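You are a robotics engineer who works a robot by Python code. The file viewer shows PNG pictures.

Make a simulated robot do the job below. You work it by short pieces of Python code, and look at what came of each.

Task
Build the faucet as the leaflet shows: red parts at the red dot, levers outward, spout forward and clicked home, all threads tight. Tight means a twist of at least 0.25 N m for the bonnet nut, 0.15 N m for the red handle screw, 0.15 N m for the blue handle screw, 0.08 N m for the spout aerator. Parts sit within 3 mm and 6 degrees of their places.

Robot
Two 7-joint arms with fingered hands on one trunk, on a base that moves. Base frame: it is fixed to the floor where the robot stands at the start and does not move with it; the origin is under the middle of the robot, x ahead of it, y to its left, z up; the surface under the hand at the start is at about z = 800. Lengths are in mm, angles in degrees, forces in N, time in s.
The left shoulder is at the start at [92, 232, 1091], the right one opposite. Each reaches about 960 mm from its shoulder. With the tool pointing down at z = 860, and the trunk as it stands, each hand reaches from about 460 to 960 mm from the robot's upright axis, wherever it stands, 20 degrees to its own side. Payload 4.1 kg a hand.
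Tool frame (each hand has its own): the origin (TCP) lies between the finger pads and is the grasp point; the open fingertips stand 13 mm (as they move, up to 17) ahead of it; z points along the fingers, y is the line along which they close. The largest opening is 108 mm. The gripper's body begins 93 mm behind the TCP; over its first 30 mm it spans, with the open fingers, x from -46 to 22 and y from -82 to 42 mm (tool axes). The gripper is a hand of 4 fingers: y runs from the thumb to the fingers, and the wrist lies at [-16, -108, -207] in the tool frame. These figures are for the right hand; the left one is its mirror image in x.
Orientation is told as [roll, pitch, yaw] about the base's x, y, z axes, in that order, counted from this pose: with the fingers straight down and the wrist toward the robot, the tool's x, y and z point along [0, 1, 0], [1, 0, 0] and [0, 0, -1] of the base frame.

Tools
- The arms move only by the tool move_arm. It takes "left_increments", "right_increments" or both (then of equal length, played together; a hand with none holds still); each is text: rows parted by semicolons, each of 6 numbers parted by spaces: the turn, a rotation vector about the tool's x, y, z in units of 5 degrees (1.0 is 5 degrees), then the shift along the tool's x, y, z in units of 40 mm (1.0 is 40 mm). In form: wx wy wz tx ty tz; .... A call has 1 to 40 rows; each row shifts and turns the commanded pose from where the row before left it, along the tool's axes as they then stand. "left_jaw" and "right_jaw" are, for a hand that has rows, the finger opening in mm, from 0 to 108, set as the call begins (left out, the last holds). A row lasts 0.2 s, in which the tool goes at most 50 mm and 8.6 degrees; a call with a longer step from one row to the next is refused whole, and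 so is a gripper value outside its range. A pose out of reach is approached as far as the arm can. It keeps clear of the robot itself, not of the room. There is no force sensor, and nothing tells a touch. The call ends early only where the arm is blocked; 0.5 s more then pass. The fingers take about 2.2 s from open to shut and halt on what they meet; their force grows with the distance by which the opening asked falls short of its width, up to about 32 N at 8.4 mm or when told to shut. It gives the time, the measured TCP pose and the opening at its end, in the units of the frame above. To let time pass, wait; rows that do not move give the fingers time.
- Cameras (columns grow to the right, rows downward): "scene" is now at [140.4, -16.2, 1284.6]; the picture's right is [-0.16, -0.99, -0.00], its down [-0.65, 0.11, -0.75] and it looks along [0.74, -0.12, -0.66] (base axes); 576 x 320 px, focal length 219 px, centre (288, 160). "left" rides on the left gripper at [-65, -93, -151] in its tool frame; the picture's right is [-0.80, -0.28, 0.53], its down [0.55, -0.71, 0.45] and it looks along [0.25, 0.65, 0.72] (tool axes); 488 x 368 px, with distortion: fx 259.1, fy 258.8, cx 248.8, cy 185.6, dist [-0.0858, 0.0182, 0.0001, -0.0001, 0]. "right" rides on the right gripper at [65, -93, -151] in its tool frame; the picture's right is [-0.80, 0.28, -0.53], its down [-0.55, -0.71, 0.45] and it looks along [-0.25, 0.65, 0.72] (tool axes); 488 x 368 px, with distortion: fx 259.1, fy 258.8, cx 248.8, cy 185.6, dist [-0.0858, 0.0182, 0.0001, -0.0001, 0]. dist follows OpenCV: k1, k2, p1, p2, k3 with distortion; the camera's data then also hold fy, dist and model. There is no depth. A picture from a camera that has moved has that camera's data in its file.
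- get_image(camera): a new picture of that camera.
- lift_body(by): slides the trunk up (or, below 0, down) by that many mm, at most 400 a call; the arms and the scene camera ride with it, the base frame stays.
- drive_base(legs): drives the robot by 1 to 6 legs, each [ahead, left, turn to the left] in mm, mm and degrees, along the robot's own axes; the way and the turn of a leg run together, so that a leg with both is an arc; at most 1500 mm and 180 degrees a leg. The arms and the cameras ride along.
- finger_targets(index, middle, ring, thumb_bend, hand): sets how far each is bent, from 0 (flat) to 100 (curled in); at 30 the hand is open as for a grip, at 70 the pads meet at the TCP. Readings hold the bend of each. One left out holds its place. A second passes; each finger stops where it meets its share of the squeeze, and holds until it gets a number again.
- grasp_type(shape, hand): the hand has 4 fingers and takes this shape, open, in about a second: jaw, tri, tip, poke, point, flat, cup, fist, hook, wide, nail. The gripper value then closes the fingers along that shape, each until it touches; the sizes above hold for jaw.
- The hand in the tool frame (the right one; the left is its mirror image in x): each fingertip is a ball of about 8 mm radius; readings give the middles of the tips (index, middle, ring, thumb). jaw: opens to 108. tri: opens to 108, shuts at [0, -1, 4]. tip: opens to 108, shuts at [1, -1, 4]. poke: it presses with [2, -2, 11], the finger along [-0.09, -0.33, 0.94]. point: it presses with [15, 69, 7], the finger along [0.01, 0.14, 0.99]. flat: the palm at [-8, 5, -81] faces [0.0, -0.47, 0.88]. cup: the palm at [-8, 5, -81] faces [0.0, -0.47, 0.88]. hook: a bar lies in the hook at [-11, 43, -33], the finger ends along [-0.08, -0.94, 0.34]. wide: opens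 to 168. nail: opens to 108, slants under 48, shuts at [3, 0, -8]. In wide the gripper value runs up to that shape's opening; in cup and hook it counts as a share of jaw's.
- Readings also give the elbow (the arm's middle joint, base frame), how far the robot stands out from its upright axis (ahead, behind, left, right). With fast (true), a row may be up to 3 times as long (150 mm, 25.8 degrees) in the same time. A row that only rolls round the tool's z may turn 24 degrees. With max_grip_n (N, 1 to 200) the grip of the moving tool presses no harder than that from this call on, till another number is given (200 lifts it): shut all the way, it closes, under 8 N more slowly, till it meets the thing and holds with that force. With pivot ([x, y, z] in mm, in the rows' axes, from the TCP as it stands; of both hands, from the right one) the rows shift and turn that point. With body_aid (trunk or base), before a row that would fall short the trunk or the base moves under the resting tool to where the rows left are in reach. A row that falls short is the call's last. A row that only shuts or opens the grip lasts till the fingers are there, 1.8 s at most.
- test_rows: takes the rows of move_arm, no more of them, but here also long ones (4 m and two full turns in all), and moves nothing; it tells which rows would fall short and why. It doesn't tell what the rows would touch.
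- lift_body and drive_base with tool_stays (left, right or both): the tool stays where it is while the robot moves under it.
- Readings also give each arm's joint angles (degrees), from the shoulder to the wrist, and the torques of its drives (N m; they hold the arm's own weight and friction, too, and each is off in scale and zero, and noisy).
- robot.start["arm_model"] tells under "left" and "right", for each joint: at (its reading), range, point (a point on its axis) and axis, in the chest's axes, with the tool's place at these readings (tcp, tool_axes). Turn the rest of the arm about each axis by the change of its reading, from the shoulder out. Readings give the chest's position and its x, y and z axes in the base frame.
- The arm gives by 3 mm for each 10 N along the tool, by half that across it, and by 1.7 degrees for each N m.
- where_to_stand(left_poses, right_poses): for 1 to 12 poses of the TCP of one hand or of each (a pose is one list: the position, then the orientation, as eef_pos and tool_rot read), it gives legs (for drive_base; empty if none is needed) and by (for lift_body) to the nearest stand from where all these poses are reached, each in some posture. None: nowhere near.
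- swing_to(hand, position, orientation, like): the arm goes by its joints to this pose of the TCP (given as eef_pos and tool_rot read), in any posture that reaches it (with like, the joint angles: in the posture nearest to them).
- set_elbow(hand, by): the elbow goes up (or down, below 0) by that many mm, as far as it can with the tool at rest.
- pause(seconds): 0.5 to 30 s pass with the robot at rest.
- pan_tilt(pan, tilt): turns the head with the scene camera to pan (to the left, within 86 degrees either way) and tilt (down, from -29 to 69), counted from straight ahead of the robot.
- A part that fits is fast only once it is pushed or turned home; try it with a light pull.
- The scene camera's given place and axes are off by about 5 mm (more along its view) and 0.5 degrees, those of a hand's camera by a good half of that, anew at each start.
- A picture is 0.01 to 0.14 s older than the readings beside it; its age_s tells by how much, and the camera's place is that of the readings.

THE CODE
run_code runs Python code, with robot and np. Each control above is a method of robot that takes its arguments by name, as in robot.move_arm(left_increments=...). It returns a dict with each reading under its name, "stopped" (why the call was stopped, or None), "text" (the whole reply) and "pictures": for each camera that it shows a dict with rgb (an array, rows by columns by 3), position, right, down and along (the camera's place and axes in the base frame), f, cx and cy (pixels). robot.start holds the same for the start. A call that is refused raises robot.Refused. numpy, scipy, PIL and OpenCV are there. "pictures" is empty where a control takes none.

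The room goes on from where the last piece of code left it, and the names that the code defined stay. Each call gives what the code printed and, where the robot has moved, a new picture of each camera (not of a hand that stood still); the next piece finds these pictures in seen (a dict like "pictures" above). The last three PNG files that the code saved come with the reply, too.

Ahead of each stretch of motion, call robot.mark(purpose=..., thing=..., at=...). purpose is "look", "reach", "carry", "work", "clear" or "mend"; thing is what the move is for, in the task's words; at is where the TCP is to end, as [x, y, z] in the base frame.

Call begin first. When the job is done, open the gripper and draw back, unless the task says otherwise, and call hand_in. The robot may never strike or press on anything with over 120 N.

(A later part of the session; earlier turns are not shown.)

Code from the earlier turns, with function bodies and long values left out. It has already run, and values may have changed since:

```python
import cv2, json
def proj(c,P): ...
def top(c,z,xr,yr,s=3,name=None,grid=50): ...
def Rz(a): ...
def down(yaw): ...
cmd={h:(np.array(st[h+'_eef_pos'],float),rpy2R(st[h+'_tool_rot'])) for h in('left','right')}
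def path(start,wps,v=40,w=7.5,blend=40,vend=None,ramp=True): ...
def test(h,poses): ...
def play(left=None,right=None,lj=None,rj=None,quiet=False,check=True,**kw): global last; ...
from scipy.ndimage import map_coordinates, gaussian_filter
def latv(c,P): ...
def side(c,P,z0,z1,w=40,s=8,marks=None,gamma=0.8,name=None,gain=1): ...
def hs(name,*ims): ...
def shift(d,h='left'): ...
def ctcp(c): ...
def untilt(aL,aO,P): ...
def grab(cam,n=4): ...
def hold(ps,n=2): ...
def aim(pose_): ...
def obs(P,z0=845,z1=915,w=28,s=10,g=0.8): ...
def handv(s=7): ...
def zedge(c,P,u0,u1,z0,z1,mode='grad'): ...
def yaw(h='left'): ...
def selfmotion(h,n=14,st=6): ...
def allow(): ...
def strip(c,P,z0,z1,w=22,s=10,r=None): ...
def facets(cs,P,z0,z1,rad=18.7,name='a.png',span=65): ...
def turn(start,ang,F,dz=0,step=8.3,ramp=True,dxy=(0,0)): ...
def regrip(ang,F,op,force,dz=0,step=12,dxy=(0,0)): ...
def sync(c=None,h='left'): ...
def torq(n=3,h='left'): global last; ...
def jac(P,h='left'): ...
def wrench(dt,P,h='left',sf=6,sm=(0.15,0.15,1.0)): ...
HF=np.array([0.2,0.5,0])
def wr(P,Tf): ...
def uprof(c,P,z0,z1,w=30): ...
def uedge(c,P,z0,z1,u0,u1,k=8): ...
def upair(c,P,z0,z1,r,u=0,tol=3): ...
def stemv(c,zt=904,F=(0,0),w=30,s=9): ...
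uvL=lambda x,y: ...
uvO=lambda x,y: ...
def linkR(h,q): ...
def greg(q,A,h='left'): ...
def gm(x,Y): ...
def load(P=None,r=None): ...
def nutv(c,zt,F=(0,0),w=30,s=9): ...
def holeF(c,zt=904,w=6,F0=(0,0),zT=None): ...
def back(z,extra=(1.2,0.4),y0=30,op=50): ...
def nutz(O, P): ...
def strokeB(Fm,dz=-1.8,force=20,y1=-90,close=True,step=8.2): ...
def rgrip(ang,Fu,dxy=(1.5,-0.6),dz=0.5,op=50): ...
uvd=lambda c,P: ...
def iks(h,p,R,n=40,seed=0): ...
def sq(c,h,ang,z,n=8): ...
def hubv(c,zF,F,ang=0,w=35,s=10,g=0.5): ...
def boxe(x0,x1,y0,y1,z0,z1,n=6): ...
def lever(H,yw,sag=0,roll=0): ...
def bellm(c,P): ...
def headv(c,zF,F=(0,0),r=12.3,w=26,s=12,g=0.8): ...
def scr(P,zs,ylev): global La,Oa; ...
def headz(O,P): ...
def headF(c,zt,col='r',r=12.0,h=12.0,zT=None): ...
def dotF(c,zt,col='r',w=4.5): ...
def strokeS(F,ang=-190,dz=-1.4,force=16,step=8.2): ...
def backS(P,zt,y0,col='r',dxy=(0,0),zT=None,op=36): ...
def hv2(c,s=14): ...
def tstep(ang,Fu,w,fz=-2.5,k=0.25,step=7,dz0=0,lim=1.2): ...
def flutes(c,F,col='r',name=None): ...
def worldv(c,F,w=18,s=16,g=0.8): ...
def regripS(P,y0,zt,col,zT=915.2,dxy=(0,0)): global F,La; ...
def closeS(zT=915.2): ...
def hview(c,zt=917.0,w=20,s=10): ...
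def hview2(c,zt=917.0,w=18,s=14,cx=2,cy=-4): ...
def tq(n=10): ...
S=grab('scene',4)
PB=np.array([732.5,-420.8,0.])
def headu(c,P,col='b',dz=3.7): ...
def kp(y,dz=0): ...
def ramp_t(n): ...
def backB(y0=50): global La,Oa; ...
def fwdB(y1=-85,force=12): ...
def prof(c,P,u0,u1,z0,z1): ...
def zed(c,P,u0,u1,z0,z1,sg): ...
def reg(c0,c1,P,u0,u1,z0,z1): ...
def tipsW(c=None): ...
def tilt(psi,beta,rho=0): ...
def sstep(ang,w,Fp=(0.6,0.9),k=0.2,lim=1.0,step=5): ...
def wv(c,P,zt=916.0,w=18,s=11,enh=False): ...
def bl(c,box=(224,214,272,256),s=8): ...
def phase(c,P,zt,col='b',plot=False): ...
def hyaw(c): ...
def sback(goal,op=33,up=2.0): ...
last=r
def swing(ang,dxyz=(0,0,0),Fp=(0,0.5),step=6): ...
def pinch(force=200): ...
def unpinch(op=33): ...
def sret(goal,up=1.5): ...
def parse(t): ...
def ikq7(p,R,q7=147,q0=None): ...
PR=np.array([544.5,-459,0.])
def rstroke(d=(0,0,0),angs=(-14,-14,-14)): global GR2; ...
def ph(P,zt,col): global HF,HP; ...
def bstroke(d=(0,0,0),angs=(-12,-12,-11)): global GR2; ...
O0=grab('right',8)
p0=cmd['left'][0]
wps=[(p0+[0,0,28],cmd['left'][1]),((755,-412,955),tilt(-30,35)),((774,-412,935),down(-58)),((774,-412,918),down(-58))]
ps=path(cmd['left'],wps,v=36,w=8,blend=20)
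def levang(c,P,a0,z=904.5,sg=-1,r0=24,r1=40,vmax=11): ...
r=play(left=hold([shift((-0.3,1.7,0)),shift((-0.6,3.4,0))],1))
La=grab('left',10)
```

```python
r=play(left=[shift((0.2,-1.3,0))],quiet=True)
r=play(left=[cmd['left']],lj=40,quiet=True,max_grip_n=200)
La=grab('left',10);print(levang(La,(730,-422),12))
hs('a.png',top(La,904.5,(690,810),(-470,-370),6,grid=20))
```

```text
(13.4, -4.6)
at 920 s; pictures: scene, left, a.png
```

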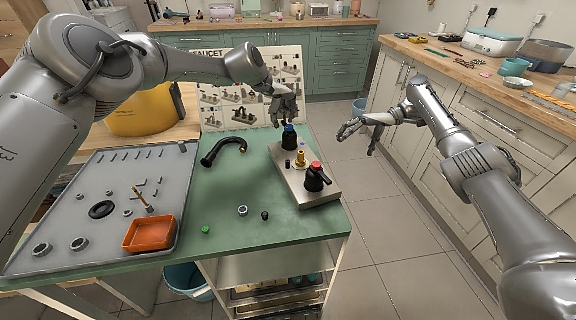

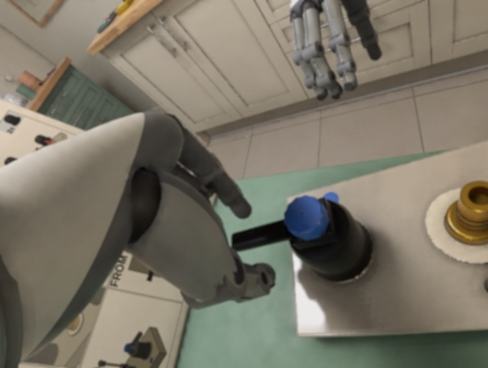

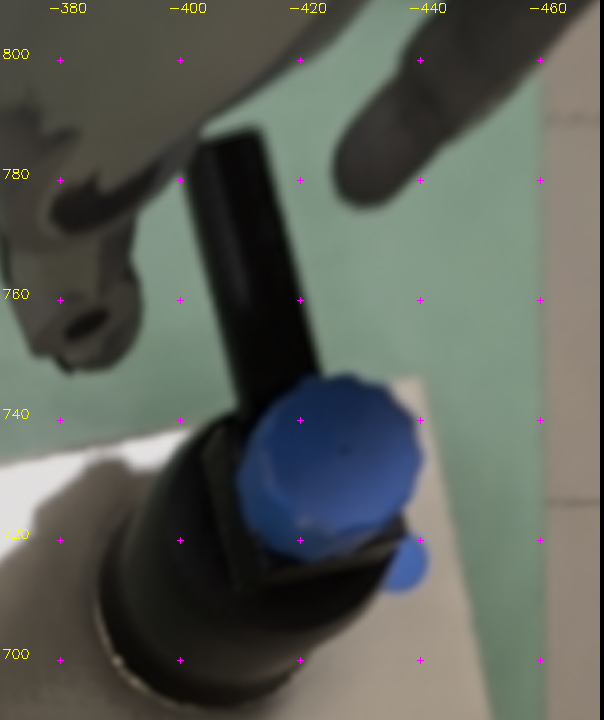

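```python
robot.mark(purpose='mend',thing='blue handle screw',at=[730.5,-419.5,913.5])
La=grab('left',3);sync(La);p0=cmd['left'][0]
wps=[(p0+[0,0,32],cmd['left'][1]),((745,-415,955),tilt(-15,45,1.5)),((731,-419.5,945),tilt(10,70,2.5)),((731,-419.5,922),tilt(10,70,2.5))]
ps=path(cmd['left'],wps,v=36,w=8,blend=20)
r=play(left=hold(ps,1),lj=38);print(r['left_elbow'],load())
CS=[];OS=[];ph(PB,916.0,'b')
hs('a.png',side(OS[-1],PB,880,950,65,6.5,None,0.7),top(CS[-1],916,(690,780),(-465,-375),6,grid=20))
```

```text
left t 923.3 pos [ 729.9 -419.5  922. ] rot [-69.9, 2.7, 9.8] err [-1.1  0.   0. ] [ 0.06  0.21 -0.2 ] open 37.9 q [ 66  36 -73  96   6 -32 153] 
[435.4, 65.5, 972.7] [ 0.16 -0.85 -0.29 -0.17  0.01 -0.02]
   phase (26.9, 0.168, array([ 730.1, -421.1])) in hand 17.1 head in F [ 0.9 -1.6] by pose [ 1.1 -1.8] 922.0
at 923 s; pictures: scene, left, a.png
```

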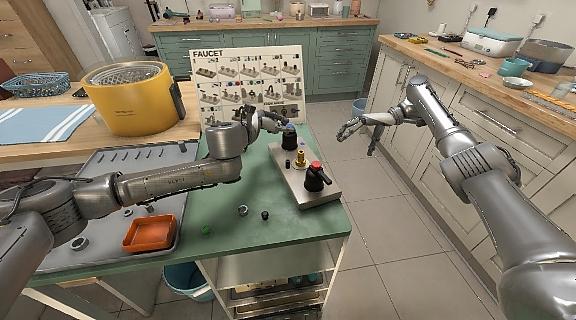

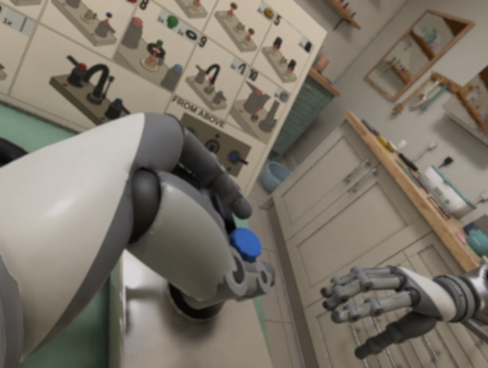

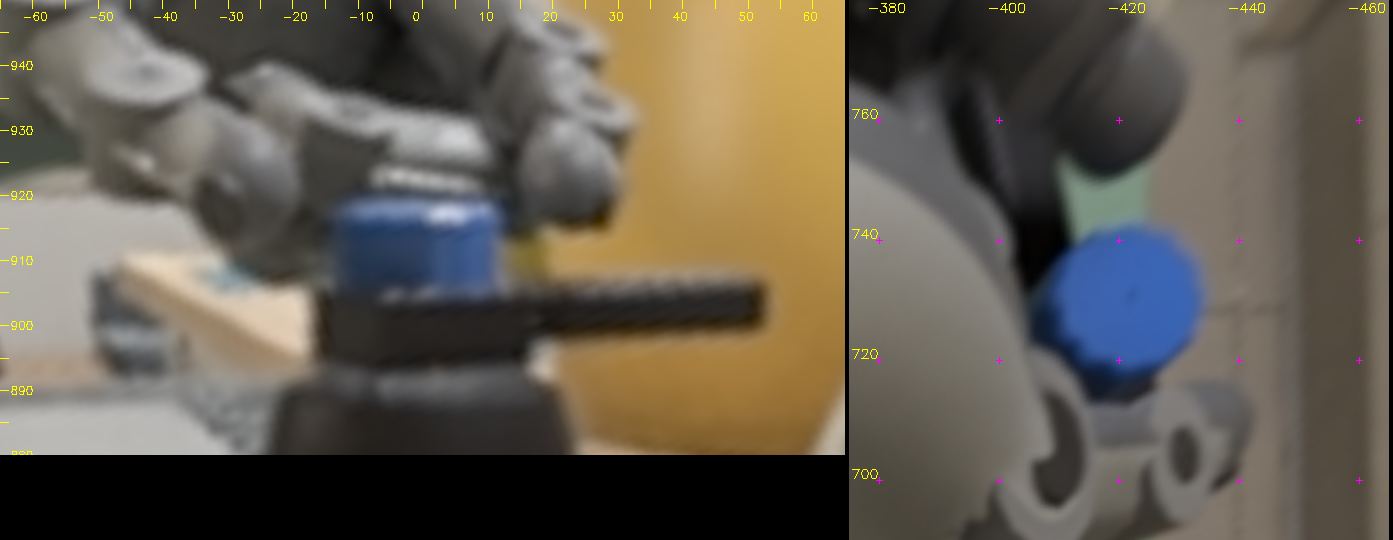

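```python
def tipu(c): 
    zs=np.arange(900.5,904.5,0.25);e,d=latv(c,PB);us=np.arange(45,64,0.05);U,Z=np.meshgrid(us,zs);W=np.array([PB[0],PB[1],0])+U[...,None]*e+Z[...,None]*np.array([0,0,1.]);uv=proj(c,W).astype(np.float32)-0.5
    g=cv2.remap(np.asarray(c['rgb'],np.float32),uv[...,0],uv[...,1],cv2.INTER_CUBIC).sum(2).mean(0);dd=np.gradient(gaussian_filter(g,8))
    return round(float(us[dd.argmax()]-upair(c,PB,865,880,23.3,0,3)[2]),2)
print('tip',tipu(OS[-1]),tipu(O0))
play(left=hold(path(cmd['left'],[shift((0.7,0.3,-8.2))],v=5,ramp=False),1),lj=34,quiet=True);ph(PB,916.0,'b');print(last['left_elbow'],load())
d=Rz(yaw())@np.r_[np.clip((HF-[0.8,-1.8])*0.4,-1.0,1.0),np.clip((913.6-last['left_eef_pos'][2])*0.6,-1,1)];print(d)
play(left=hold([shift(d)],1),lj=0,max_grip_n=200,quiet=True);w=load();print('grip',w,last['left_opening']);GL=cmd['left'];n=0
for a in (-15,-15):
    w=sstep(a,w*0.7,Fp=(0,-0.8),step=7.5);ph(PB,916.0,'b');n+=1;print('   tip',tipu(OS[-1]))
    if np.hypot(*w[:2])>9:break
hs('a.png',*[side(c,PB,885,930,62,4.2,None,0.7) for c in OS[-3:]])
```

```text
tip 52.95 60.55
   phase (28.3, 0.128, array([ 731. , -421.1])) in hand 18.6 head in F [-0.4 -2.2] by pose [-1.  -2.2] 914.4
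[428.7, 58.4, 950.8] [-1.38  0.45 -0.51 -0.09  0.02  0.15]
[-0.69 -0.27 -0.24]
grip [-3.8   1.25 -0.3  -0.03  0.08  0.22] 18.9
yaw -5 [-70.2, 2.4, -4.8] [731.7, -419.8, 912.5] load [-1.37  1.59 -2.08 -0.03  0.18 -0.07] open 18.0 [-1.5, 16.0, 4.3] [0.6, -17.8, 2.0] [ 70.  38. -78.  89.  19. -10. 141.] [440.7, 67.4, 996.2]
   phase (13.1, 0.152, array([ 731.6, -421.3])) in hand 18.0 head in F [ 1.  -2.5] by pose [-0.3 -2. ] 913.5
   tip 53.35
yaw -20 [-70.4, 2.3, -20.7] [729.0, -424.4, 919.7] load [  7.42   8.38 -16.22  -0.38   0.39  -1.13] open 13.5 [-1.8, 7.6, 2.3] [-1.9, -5.0, -1.9] [ 82.  36. -97.  75.  29.  19. 140.] [463.5, 32.1, 1063.2]
   phase (3.3, 0.033, array([ 733.9, -422.2])) in hand 24.1 head in F [4.8 4.5] by pose [1. 4.] 920.6
   tip 53.15
at 928 s; pictures: scene, left, a.png
```

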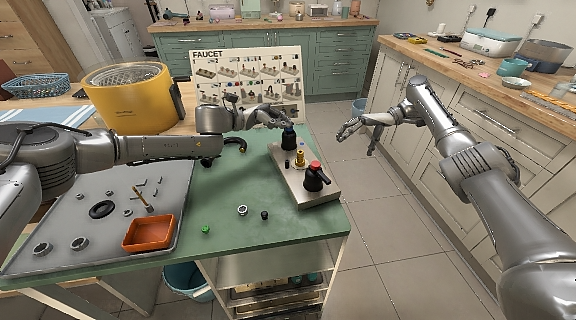

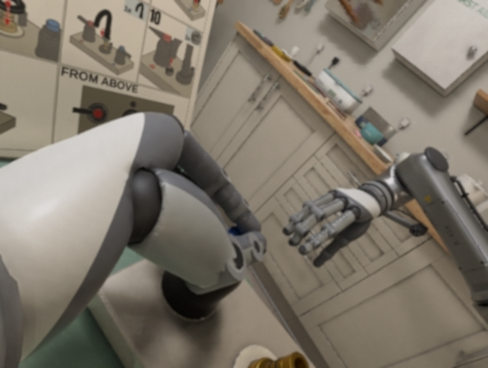

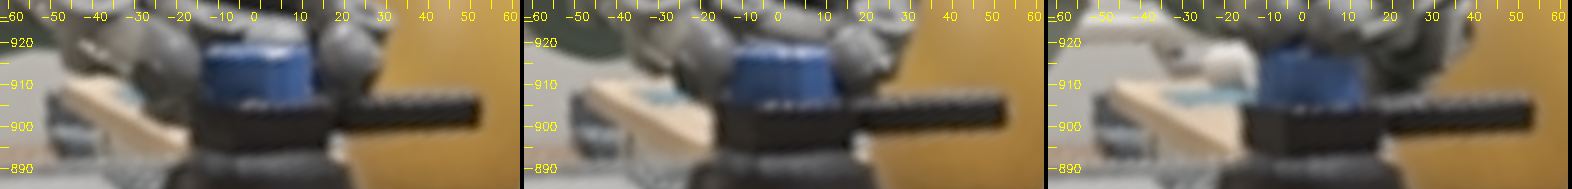

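```python
play(left=hold([shift((0,0,6))],1),lj=36,quiet=True);print(last['left_eef_pos'],load())
sret((GL[0]+[0.2,0,-1.2],Rz(-2)@GL[1]),2.5);ph(PB,916.0,'b');print('tip',tipu(OS[-1]),upair(OS[-1],PB,865,880,23.3,0,3),upair(OS[0],PB,865,880,23.3,0,3))
hs('a.png',side(OS[-1],PB,885,940,62,8,None,0.7))
```

```text
[731.7, -419.6, 920.0] [ 0.71  0.02  0.1  -0.26  0.06 -0.04]
back [731.1, -417.4, 913.1] [424.5, 59.6, 943.8] [ 0.95 -0.68 -2.86]
   phase (5.2, 0.158, array([ 730.2, -420.4])) in hand 27.3 head in F [-0.1 -3.1] by pose [-0.2 -3.9] 913.6
tip 53.3 (-23.9, 23.7, -0.1) (-23.9, 23.7, -0.1)
at 930 s; pictures: scene, left, a.png
```

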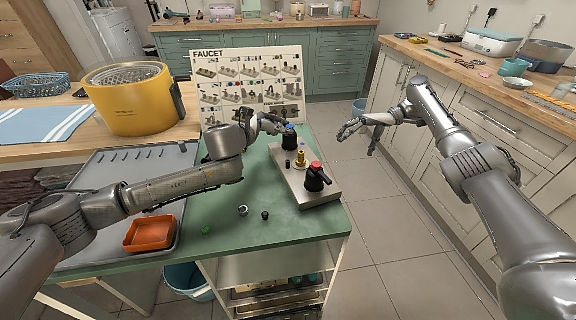

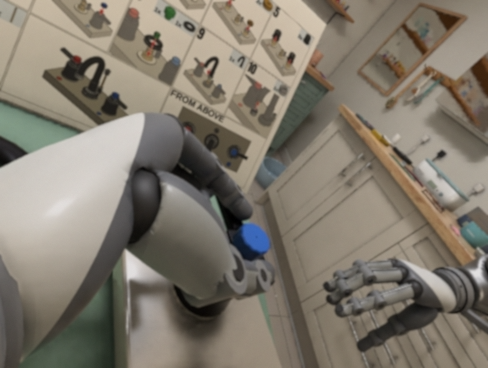

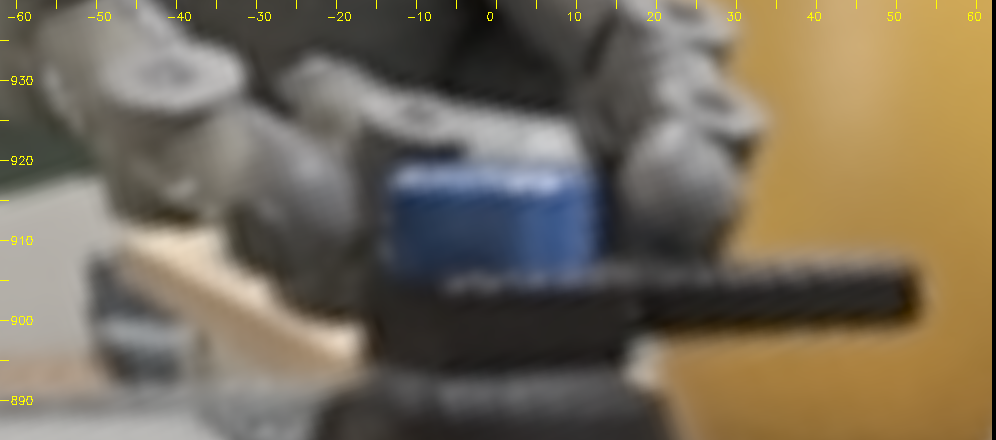

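```python
def bstroke(d,angs=(-10,-10,-9)):
    global GL
    play(left=hold([shift(d)],1),lj=0,max_grip_n=200,quiet=True);w=load();print('grip',w,last['left_opening']);GL=cmd['left'];n=0
    for a in angs:
        w=sstep(a,(w+[0,0,3.0,0,0,0])*[0.7,0.7,1.3,1,1,1],Fp=(0,-0.8),step=5);ph(PB,916.0,'b');n+=1;print('   tip',tipu(OS[-1]))
        if np.hypot(*w[:2])>9 or last['left_eef_pos'][2]>915.5:break
    hs('a.png',*[side(c,PB,885,930,62,4.2,None,0.7) for c in OS[-n:]])
bstroke((0.1,-1.7,0))
```

```text
grip [-1.47  0.53 -1.4  -0.08  0.27 -0.3 ] 18.9
yaw -2 [-70.1, 2.6, -1.8] [731.4, -422.4, 911.7] load [ 4.15  1.29 -3.92 -0.22  0.26 -0.81] open 17.2 [-1.3, 16.9, 4.2] [0.5, -18.2, 4.0] [ 67.  36. -74.  91.  21. -16. 136.] [438.0, 65.4, 975.3]
   phase (2.8, 0.133, array([ 729.9, -421.1])) in hand 4.7 head in F [-0.2  1. ] by pose [0.1 1.1] 912.1
   tip 53.4
yaw -12 [-69.7, 2.3, -11.4] [731.6, -422.3, 911.8] load [ 3.41  2.27 -2.03 -0.19  0.29 -0.57] open 16.9 [-0.1, 16.0, 4.0] [0.5, -18.2, 4.0] [ 76.  38. -86.  85.  31.   0. 133.] [448.2, 59.3, 1026.4]
   phase (23.3, 0.15, array([ 730.1, -422.3])) in hand 5.0 head in F [0.1 0.5] by pose [-0.2  1.3] 912.4
   tip 57.05
yaw -21 [-69.9, 2.2, -20.5] [733.1, -420.5, 912.1] load [ 0.11  0.18 -3.1  -0.29  0.21 -0.4 ] open 16.3 [-0.1, 16.0, 4.0] [0.5, -18.2, 4.0] [ 83.  36. -98.  75.  31.  19. 138.] [460.1, 33.1, 1065.5]
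   phase (14.5, 0.19, array([ 730.9, -421.7])) in hand 5.0 head in F [ 0.  -1.2] by pose [-1.1 -1.1] 912.6
   tip 58.2
at 935 s; pictures: scene, left, a.png
```

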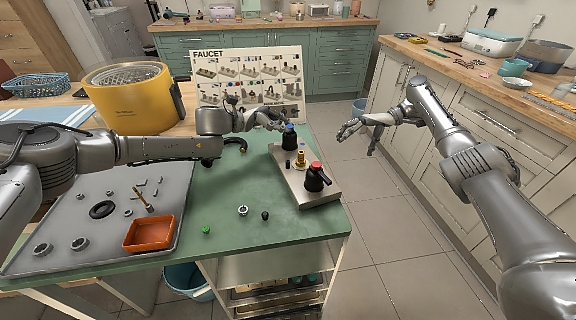

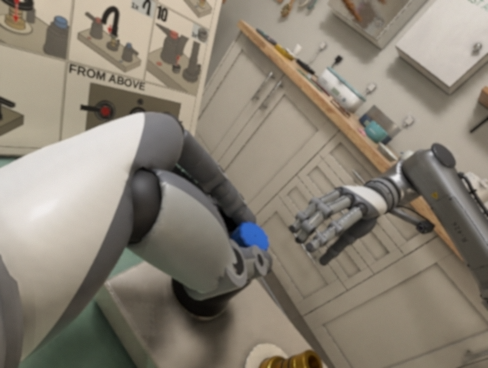

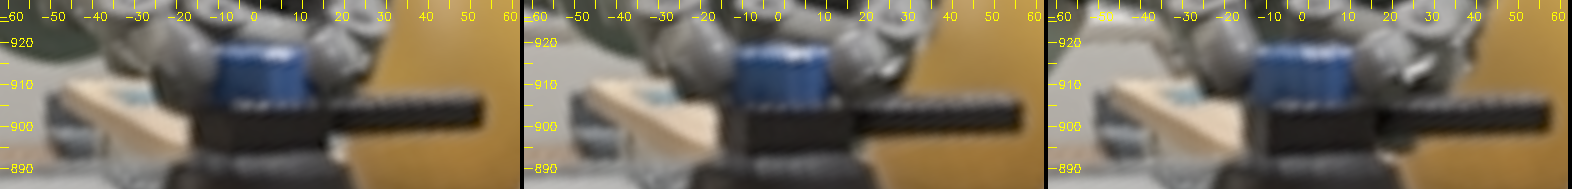

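```python
S3=grab('scene',16);Oc=grab('right',12)
hs('a.png',top(S,904.5,(465,575),(-510,-420),6,grid=20),top(S3,904.5,(465,575),(-510,-420),6,grid=20))
print(levang(S,(544.5,-459),191,sg=-1,r0=25,r1=55,vmax=14),levang(S,(544.5,-459),191,sg=1,r0=25,r1=55,vmax=14))
hs('b.png',side(Oc,PR,885,925,70,8,None,0.5))
hs('c.png',top(S3,833.5,(480,800),(-540,-330),3,grid=20))
```

```text
(179.5, -8.3) (185.1, 6.0)
at 935 s; pictures: a.png, b.png, c.png
```

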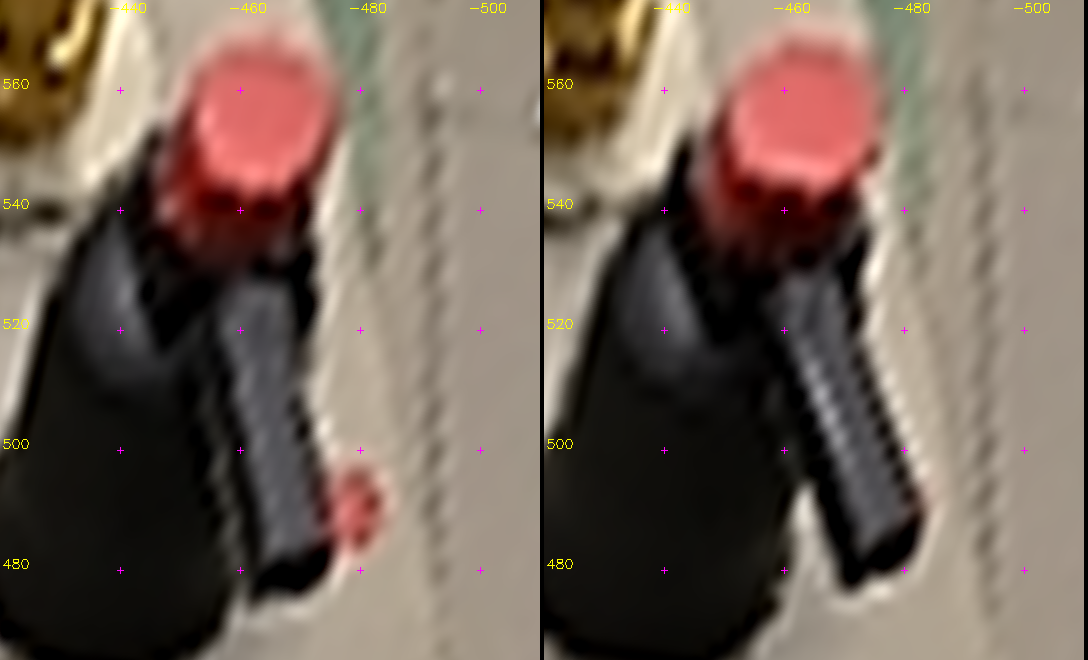

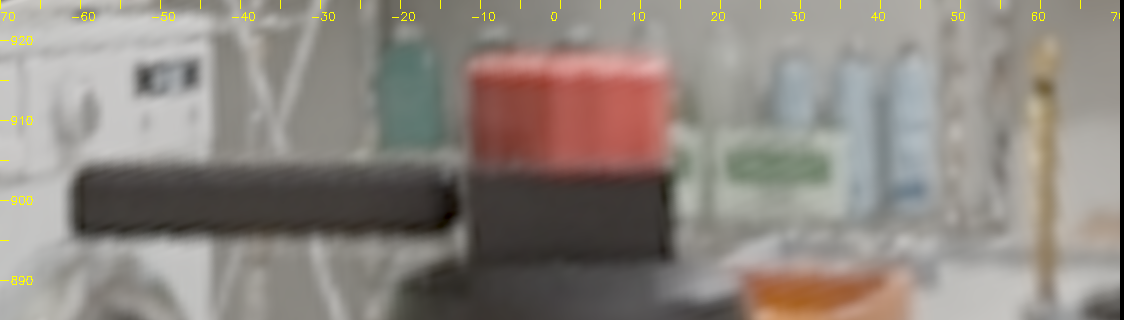

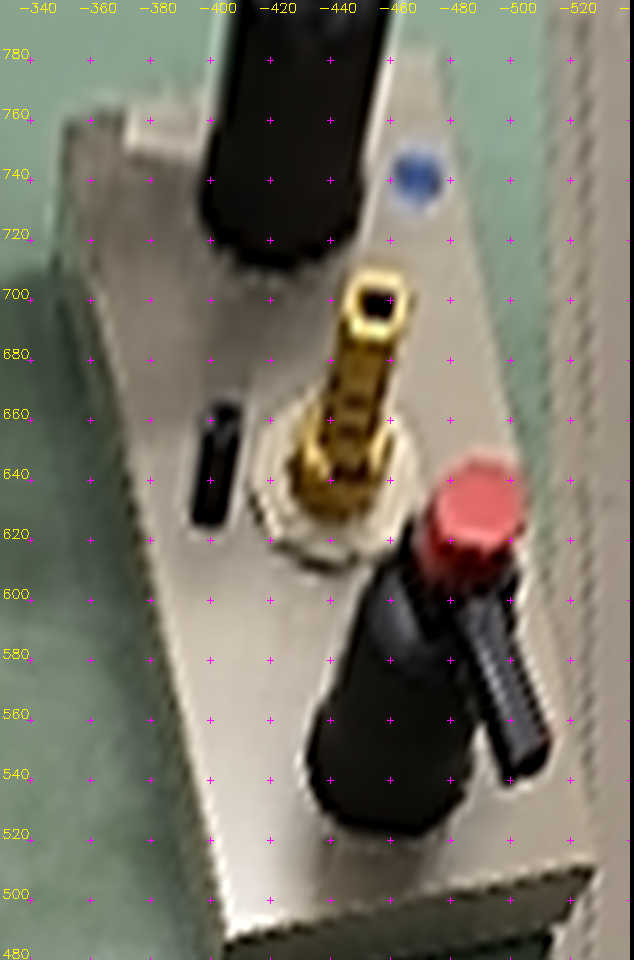

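```python
w=load()
w=sstep(10,(w+[0,0,4.5,0,0,0])*[0.7,0.7,1.3,1,1,1],Fp=(0,-0.8),step=5);ph(PB,916.0,'b');print('   tip',tipu(OS[-1]))
hs('a.png',*[side(c,PB,885,930,62,6,None,0.7) for c in OS[-2:]])
```

```text
yaw -11 [-70.0, 2.2, -11.4] [730.3, -421.7, 911.8] load [ 6.01  0.26 -4.52 -0.31  0.44 -1.32] open 17.6 [-0.7, 17.2, 3.6] [0.1, -17.3, 3.1] [ 75.  38. -85.  85.  28.   1. 134.] [448.8, 58.5, 1025.4]
   phase (17.1, 0.1, array([ 730.1, -420.8])) in hand 28.6 head in F [0.7 1.2] by pose [0.9 0.8] 911.9
   tip 57.7
at 936 s; pictures: scene, left, a.png
```

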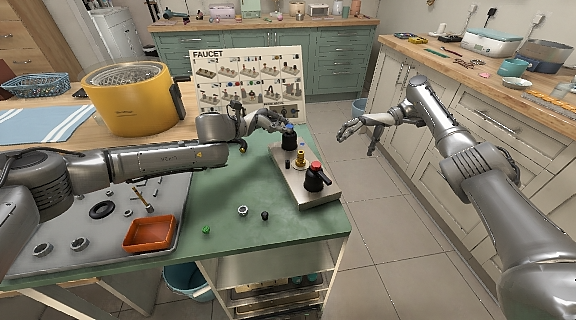

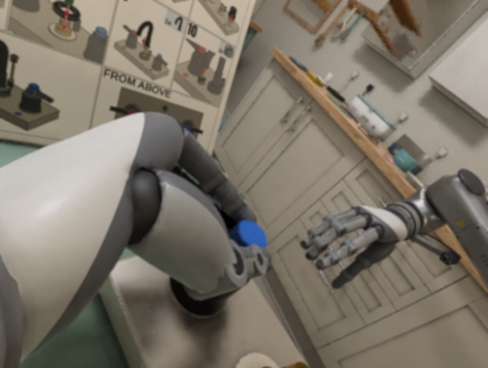

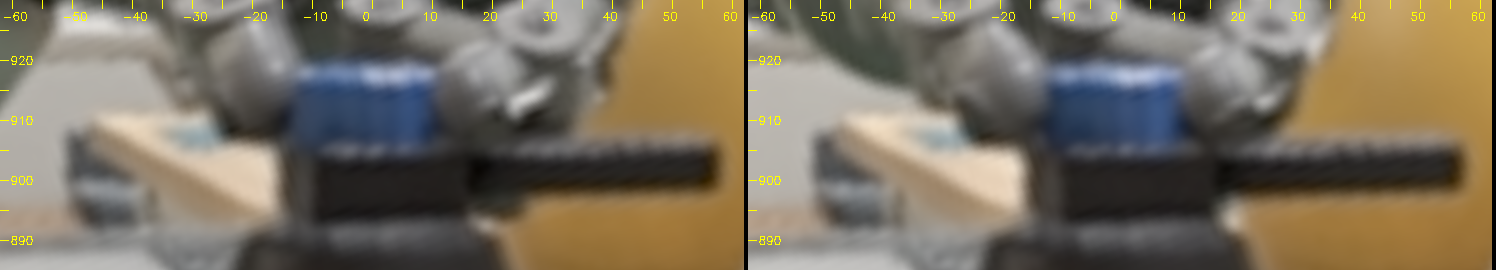

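```python
w=load()
w=sstep(9,(w+[0,0,4.5,0,0,0])*[0.7,0.7,1.3,1,1,1],Fp=(0,-0.8),step=5);ph(PB,916.0,'b');print('   tip',tipu(OS[-1]))
hs('a.png',*[side(c,PB,885,930,62,6,None,0.7) for c in OS[-2:]])
```

```text
yaw -2 [-70.0, 2.3, -2.3] [730.5, -421.7, 912.2] load [ 2.1   0.49 -3.52 -0.23  0.15 -0.35] open 17.9 [-0.7, 17.2, 3.6] [0.1, -17.3, 3.1] [ 67.  36. -74.  91.  21. -16. 136.] [435.2, 63.8, 976.9]
   phase (24.5, 0.121, array([ 731.5, -422.4])) in hand 26.9 head in F [1.3 1. ] by pose [0.4 1.3] 912.3
   tip 57.6
at 937 s; pictures: scene, left, a.png
```

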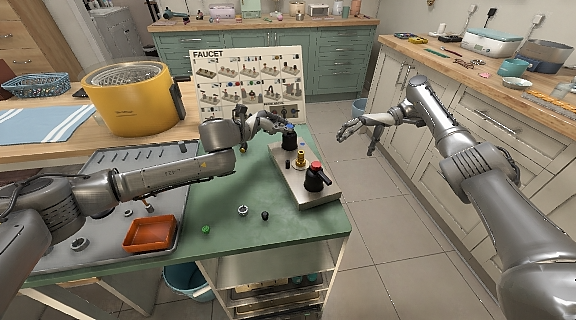

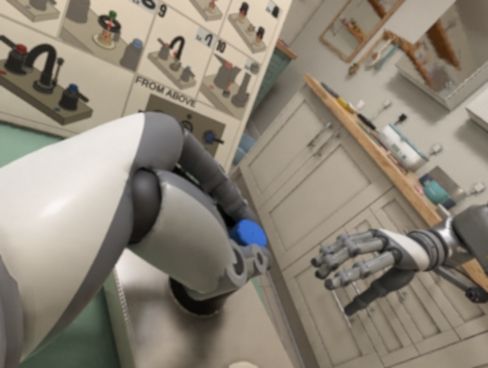

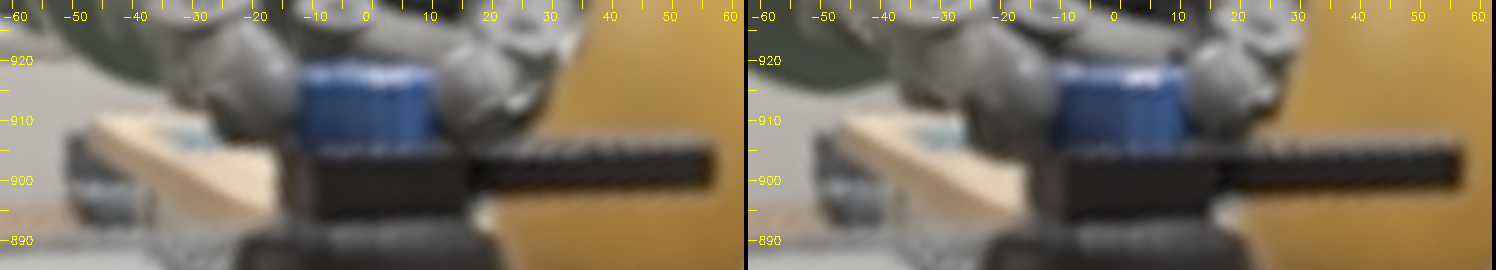

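```python
w=load()
w=sstep(11,(w+[0,0,5.5,0,0,0])*[0.7,0.7,1.3,1,1,1],Fp=(0,-0.8),step=5.5);ph(PB,916.0,'b');print('   tip',tipu(OS[-1]))
hs('a.png',*[side(c,PB,885,930,62,6,None,0.7) for c in OS[-2:]])
```

```text
yaw 9 [-69.9, 2.1, 8.4] [729.2, -422.7, 911.9] load [ 1.14  2.07 -4.74 -0.23  0.11 -0.33] open 18.5 [-2.8, 17.8, 3.9] [0.1, -16.1, 2.1] [ 60.  32. -66.  96.  11. -32. 140.] [423.2, 52.8, 931.6]
   phase (4.0, 0.171, array([ 729.7, -421.2])) in hand 25.8 head in F [1.9 2.1] by pose [2.4 1.6] 911.8
   tip 57.55
at 938 s; pictures: scene, left, a.png
```

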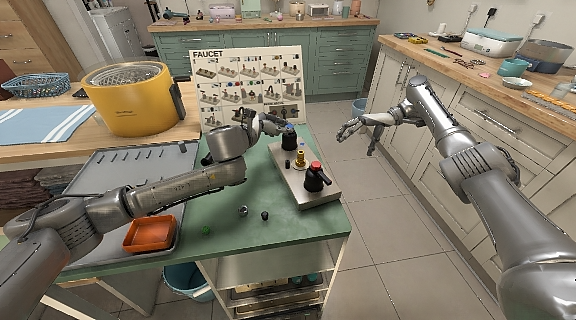

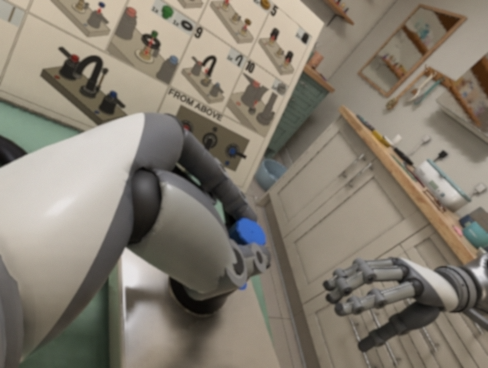

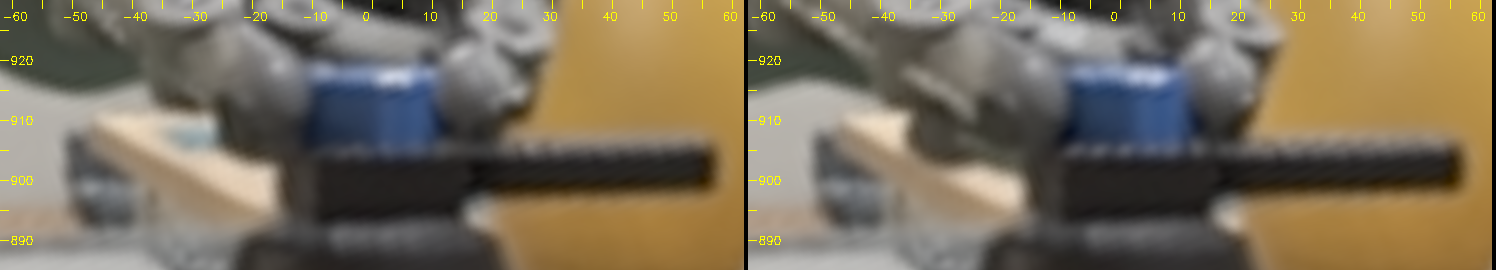

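```python
robot.mark(purpose='mend',thing='red handle screw',at=[546,-457.5,913])
play(left=[shift((0,0,1.5))],lj=38,quiet=True);La=grab('left',3);sync(La)
p0=cmd['left'][0]
wps=[(p0+[0,0,32],cmd['left'][1]),((650,-435,972),tilt(-25,70,1.5)),((547,-457.5,955),tilt(-68,70,1.5)),((546.5,-457.8,922),tilt(-68,70,1.5))]
r=play(left=hold(path(cmd['left'],wps,v=36,blend=25),1));print(r['left_elbow'],load())
HW=np.array([545.1,-458.8]);CS=[];OS=[];ph(PR,916.0,'r')
hs('a.png',side(OS[-1],PR,880,950,65,6.5,None,0.7),top(CS[-1],904.5,(470,580),(-510,-410),5,grid=20))
```

```text
left t 942.4 pos [ 545.6 -457.6  923.2] rot [-70.1, 1.5, -67.9] err [-0.9  0.2  1.2] [-0.04  0.09  0.1 ] open 37.9 q [  96   26 -118   71   27   62  135] 
[474.7, -57.1, 1123.8] [-0.97 -0.36  0.86 -0.34  0.13  0.53]
   phase (7.4, 0.112, array([ 546.2, -458.6])) in hand 15.3 head in F [ 1.1 -0.4] by pose [ 0.9 -1.2] 923.0
at 942 s; pictures: scene, left, a.png
```

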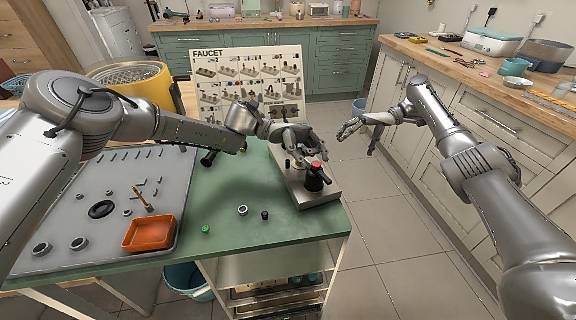

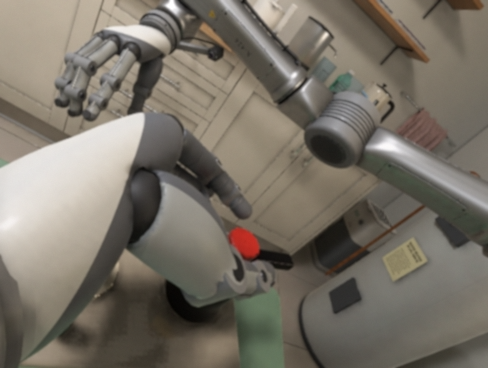

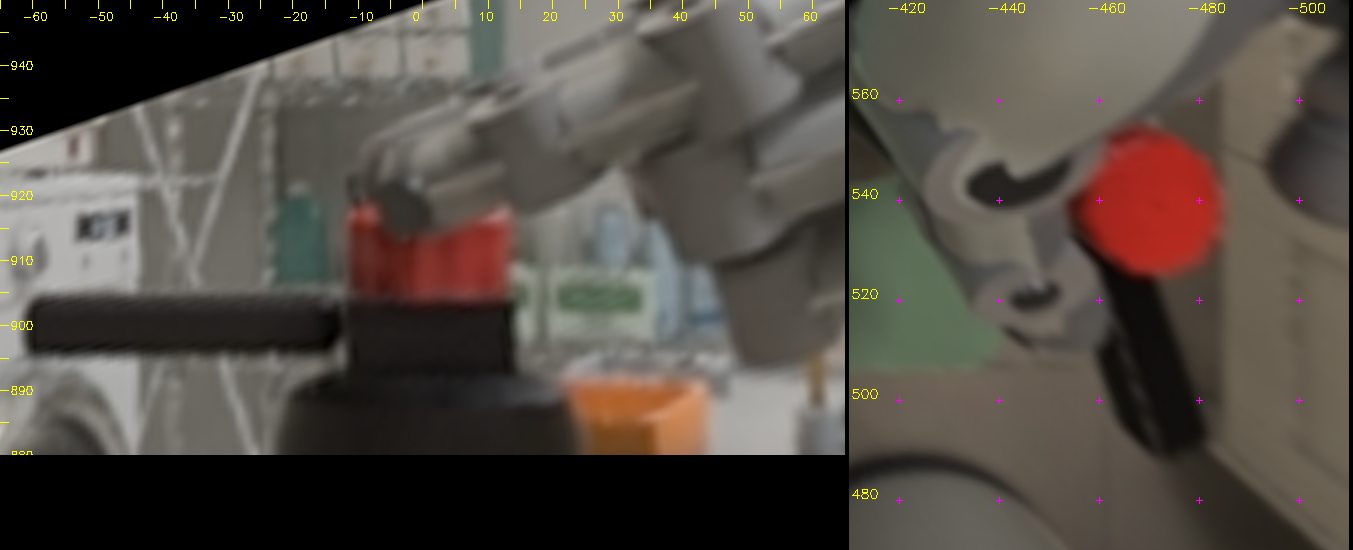

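```python
play(left=hold(path(cmd['left'],[shift((0.6,0.0,-9.6))],v=5,ramp=False),1),lj=34,quiet=True);ph(PR,916.0,'r');print(last['left_elbow'],load())
d=Rz(yaw())@np.r_[np.clip((HF-[0.5,-1.8])*0.5,-1.0,1.0),np.clip((913.0-last['left_eef_pos'][2])*0.6,-1,1)];print(d)
play(left=hold([shift(d)],1),lj=0,max_grip_n=200,quiet=True);w=load();print('grip',w,last['left_opening']);GL=cmd['left'];ph(PR,916.0,'r');n=1
for a in (13,13,13):
    w=sstep(a,w*0.7,Fp=(0,-0.8),step=6.5);ph(PR,916.0,'r');n+=1
    if np.hypot(*w[:2])>9 or last['left_eef_pos'][2]>916:break
hs('a.png',*[side(c,PR,890,930,28,6,None,0.7) for c in OS[-n:]])
```

```text
phase (7.4, 0.13, array([ 545.6, -458.2])) in hand 15.4 head in F [ 1.7 -1.2] by pose [ 2.1 -1.5] 913.6
[476.6, -54.1, 1117.7] [-1.58 -0.81  1.52 -0.35  0.01  0.59]
[ 0.43 -0.67  0.  ]
grip [-0.03 -0.86  2.97 -0.45  0.14  0.56] 19.5
   phase (11.6, 0.116, array([ 544.8, -458.6])) in hand 19.6 head in F [ 1.1 -0.5] by pose [ 1.1 -1.1] 912.5
yaw -55 [-69.8, 1.6, -55.7] [545.9, -457.4, 912.9] load [ 5.4  -2.7   0.67 -0.55  0.28 -0.01] open 19.3 [-0.6, 16.3, 4.1] [0.2, -15.7, 1.8] [  93.   33. -113.   86.   30.   43.  131.] [468.8, -3.1, 1121.7]
   phase (13.7, 0.097, array([ 545.3, -459.2])) in hand 9.4 head in F [ 1.8 -0.8] by pose [ 1.  -1.1] 913.0
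yaw -42 [-70.0, 1.5, -42.5] [545.4, -457.3, 912.8] load [ 6.54 -1.76 -2.62 -0.5   0.31 -0.34] open 19.1 [-0.6, 16.3, 4.1] [0.2, -15.7, 1.8] [  86.   40. -103.  100.   35.   21.  125.] [456.2, 47.9, 1095.3]
   phase (0.3, 0.1, array([ 546.2, -456.3])) in hand 12.9 head in F [0.9 0.4] by pose [ 1.3 -1.7] 912.3
yaw -29 [-70.1, 1.5, -29.4] [544.3, -455.2, 911.9] load [ 4.67  0.21 -3.57 -0.27  0.31 -0.52] open 19.3 [-0.6, 16.3, 4.1] [0.2, -15.7, 1.8] [ 71.  42. -84. 111.  33.  -5. 122.] [436.7, 92.2, 1012.2]
   phase (10.2, 0.144, array([ 546., -458.])) in hand 9.7 head in F [ 2.1 -1.1] by pose [ 2.1 -2.5] 912.5
at 948 s; pictures: scene, left, a.png
```

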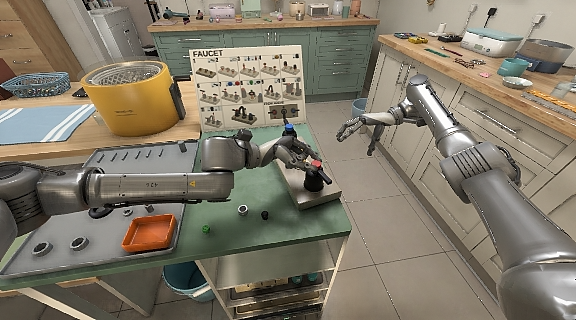

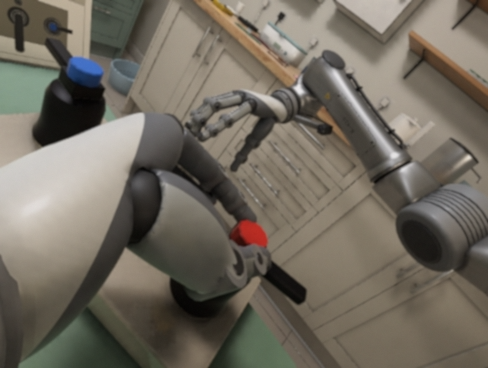

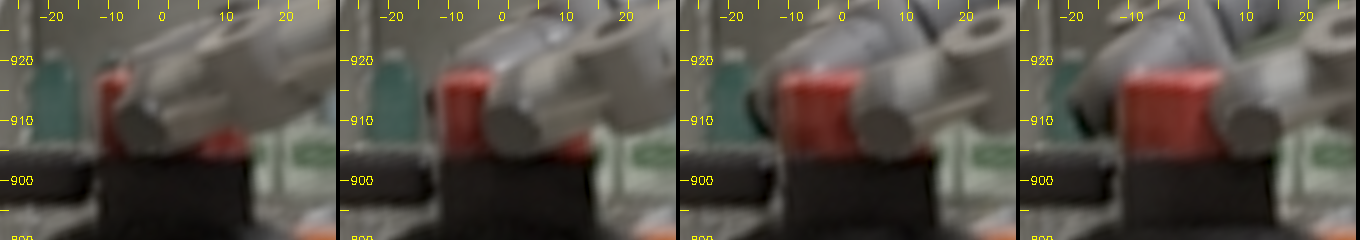

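```python
play(left=[cmd['left']],lj=34,quiet=True)
sret((GL[0]+[0,0,0.2],Rz(2)@GL[1]),0.8);ph(PR,916.0,'r')
d=Rz(yaw())@np.r_[np.clip((HF-[1.0,-1.8])*0.5,-1.0,1.0),np.clip((913.0-last['left_eef_pos'][2])*0.6,-1,1)];print(d)
play(left=hold([shift(d)],1),lj=0,max_grip_n=200,quiet=True);w=load();print('grip',w,last['left_opening'])
w=swing(35,(-0.8,0,0.6),Fp=(0,-0.8),step=6.5);ph(PR,916.0,'r')
hs('a.png',*[side(c,PR,890,930,62,6,None,0.7) for c in OS[-2:]])
```

```text
back [548.2, -459.5, 912.7] [474.4, -59.2, 1127.1] [-0.47 -0.22  0.59]
   phase (9.8, 0.161, array([ 546.3, -458.2])) in hand 16.1 head in F [-2.3  0.1] by pose [-2.1 -1.9] 912.2
[-0.46  0.89  0.18]
grip [-2.07  0.56  0.55 -0.36  0.16  0.56] 19.1
yaw -31 [545.8, -456.7, 912.9] load [ 1.09 -2.7   2.78 -0.12  0.14 -0.01] open 17.3 [-0.2, 16.1, 4.4] [-0.2, -17.4, 3.0] [ 74.  42. -86. 110.  40.  -2. 116.] [436.0, 89.5, 1026.4]
   phase (15.6, 0.101, array([ 545.1, -458.8])) in hand 17.0 head in F [ 1. -1.] by pose [ 0.8 -1.6] 913.3
at 954 s; pictures: scene, a.png
```

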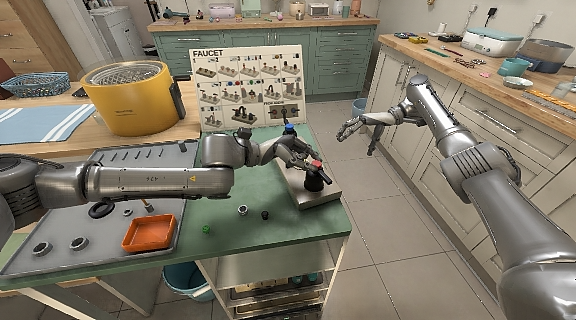

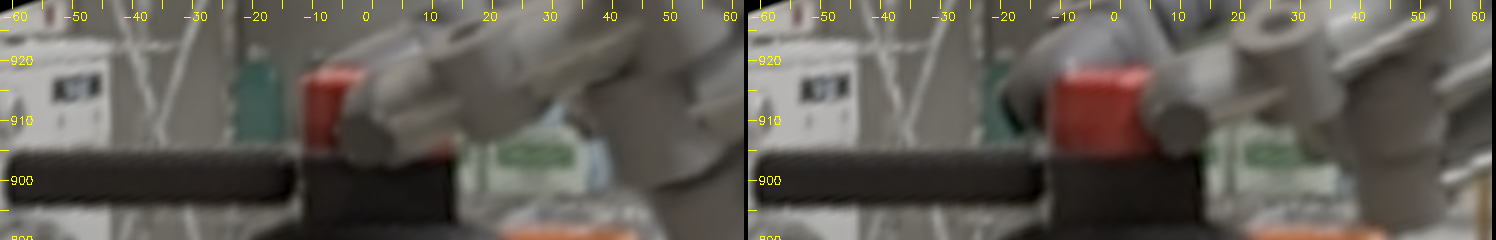

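```python
robot.mark(purpose='mend',thing='red lever',at=[501,-468.4,904])
play(left=[cmd['left']],lj=40,quiet=True);La=grab('left',3);sync(La)
p0=cmd['left'][0]
wps=[(p0+[0,0,28],cmd['left'][1]),((520,-462,958),tilt(-52,35)),((501,-468.4,938),down(-70)),((501,-468.4,919),down(-70))]
ps=path(cmd['left'],wps,v=36,w=8,blend=20);test('left',ps+[((501,-468.4,904),down(-70))])
r=play(left=hold(ps,1),lj=46);print(r['left_elbow'])
La=grab('left',10);print(ctcp(La)[0],tipsW(La))
hs('a.png',top(La,904.5,(470,580),(-510,-410),6,grid=20),top(La,833.5,(460,640),(-540,-360),4,grid=20))
```

```text
every row is in reach
left fingertips at the last pose, as now bent (base frame): [[510.0, -494.0, 899.0], [509.0, -460.0, 956.0], [523.0, -451.0, 964.0], [493.0, -440.0, 901.0]]
left t 959.9 pos [ 501.5 -465.4  919.8] rot [-0.2, 0.0, -70.0] err [0.5 3.  0.8] [-0.07  0.19  0.  ] open 44.8 q [ 132   27 -128  112   27   -1  106] 
[382.8, -103.5, 1341.1]
[ 501.36 -465.35  920.12] [[ 511.72 -493.92  915.05]
 [ 509.13 -458.61  971.19]
 [ 523.49 -448.84  980.34]
 [ 493.41 -435.03  916.89]]
at 960 s; pictures: scene, left, a.png
```

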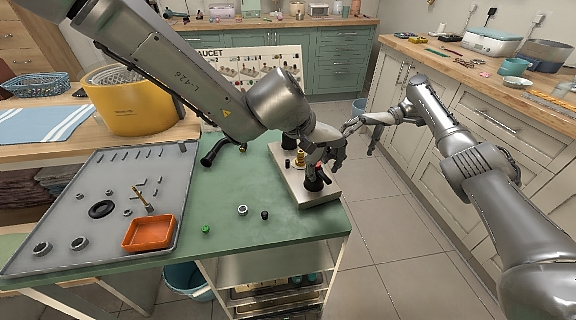

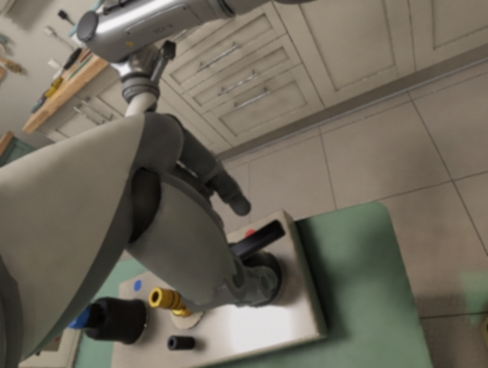

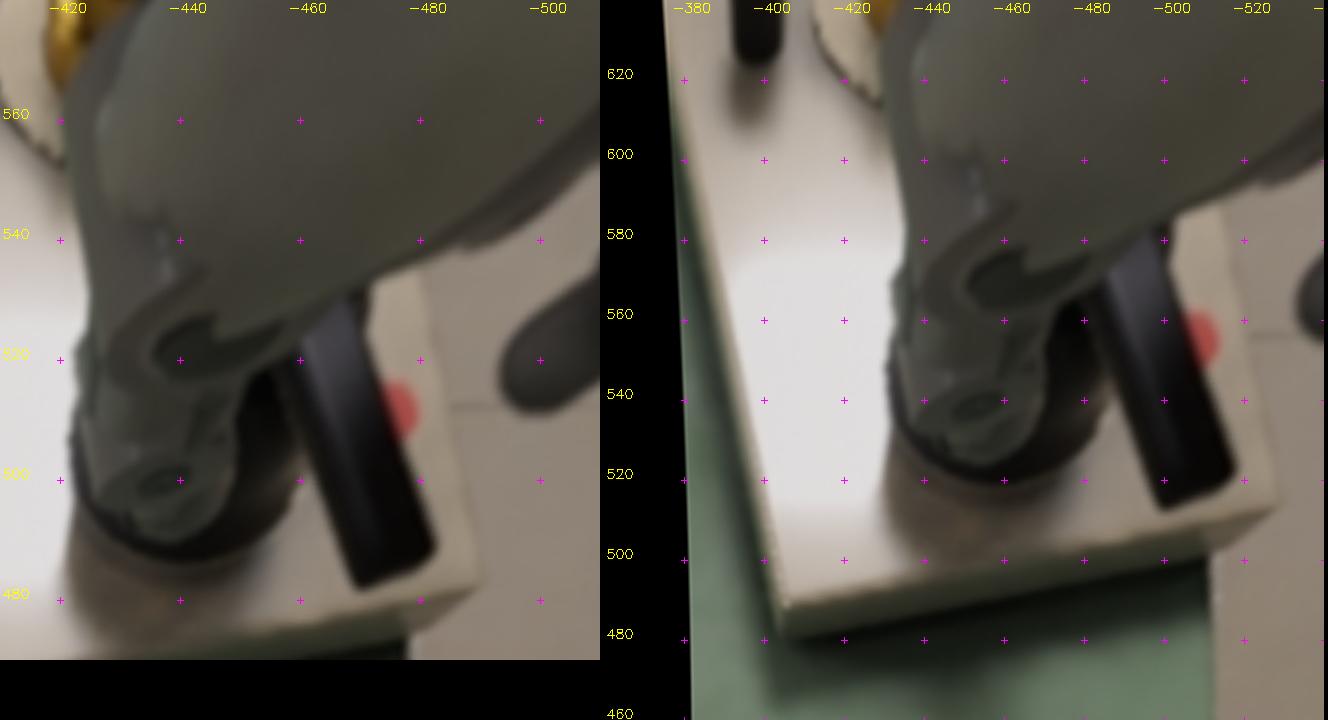

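```python
r=play(left=hold(path(cmd['left'],[shift((0,-3.2,-15.3))],v=7,ramp=False),1),lj=42,quiet=True)
r=play(left=hold([cmd['left']],2),lj=8,max_grip_n=6);print(load(),r['left_fingertips'])
La=grab('left',10);print(tipsW(La))
hs('a.png',top(La,904.5,(470,580),(-510,-410),6,grid=20))
```

```text
left t 962.7 pos [ 502.4 -470.1  906.5] rot [-0.2, 0.0, -70.0] err [1.4 1.5 2.8] [-0.07  0.19  0.  ] open 16.2 q [ 130   26 -128  112   26   -3  106] 
[-0.64  2.3   0.25 -0.03  0.04  0.02] [[-1.5, 14.0, 4.4], [9.1, -2.8, -62.6], [26.9, -5.9, -69.7], [-1.5, -12.3, 2.1]]
[[ 502.59 -484.37  900.18]
 [ 507.05 -464.93  967.15]
 [ 522.74 -455.92  974.19]
 [ 493.6  -459.66  902.5 ]]
at 963 s; pictures: scene, left, a.png
```

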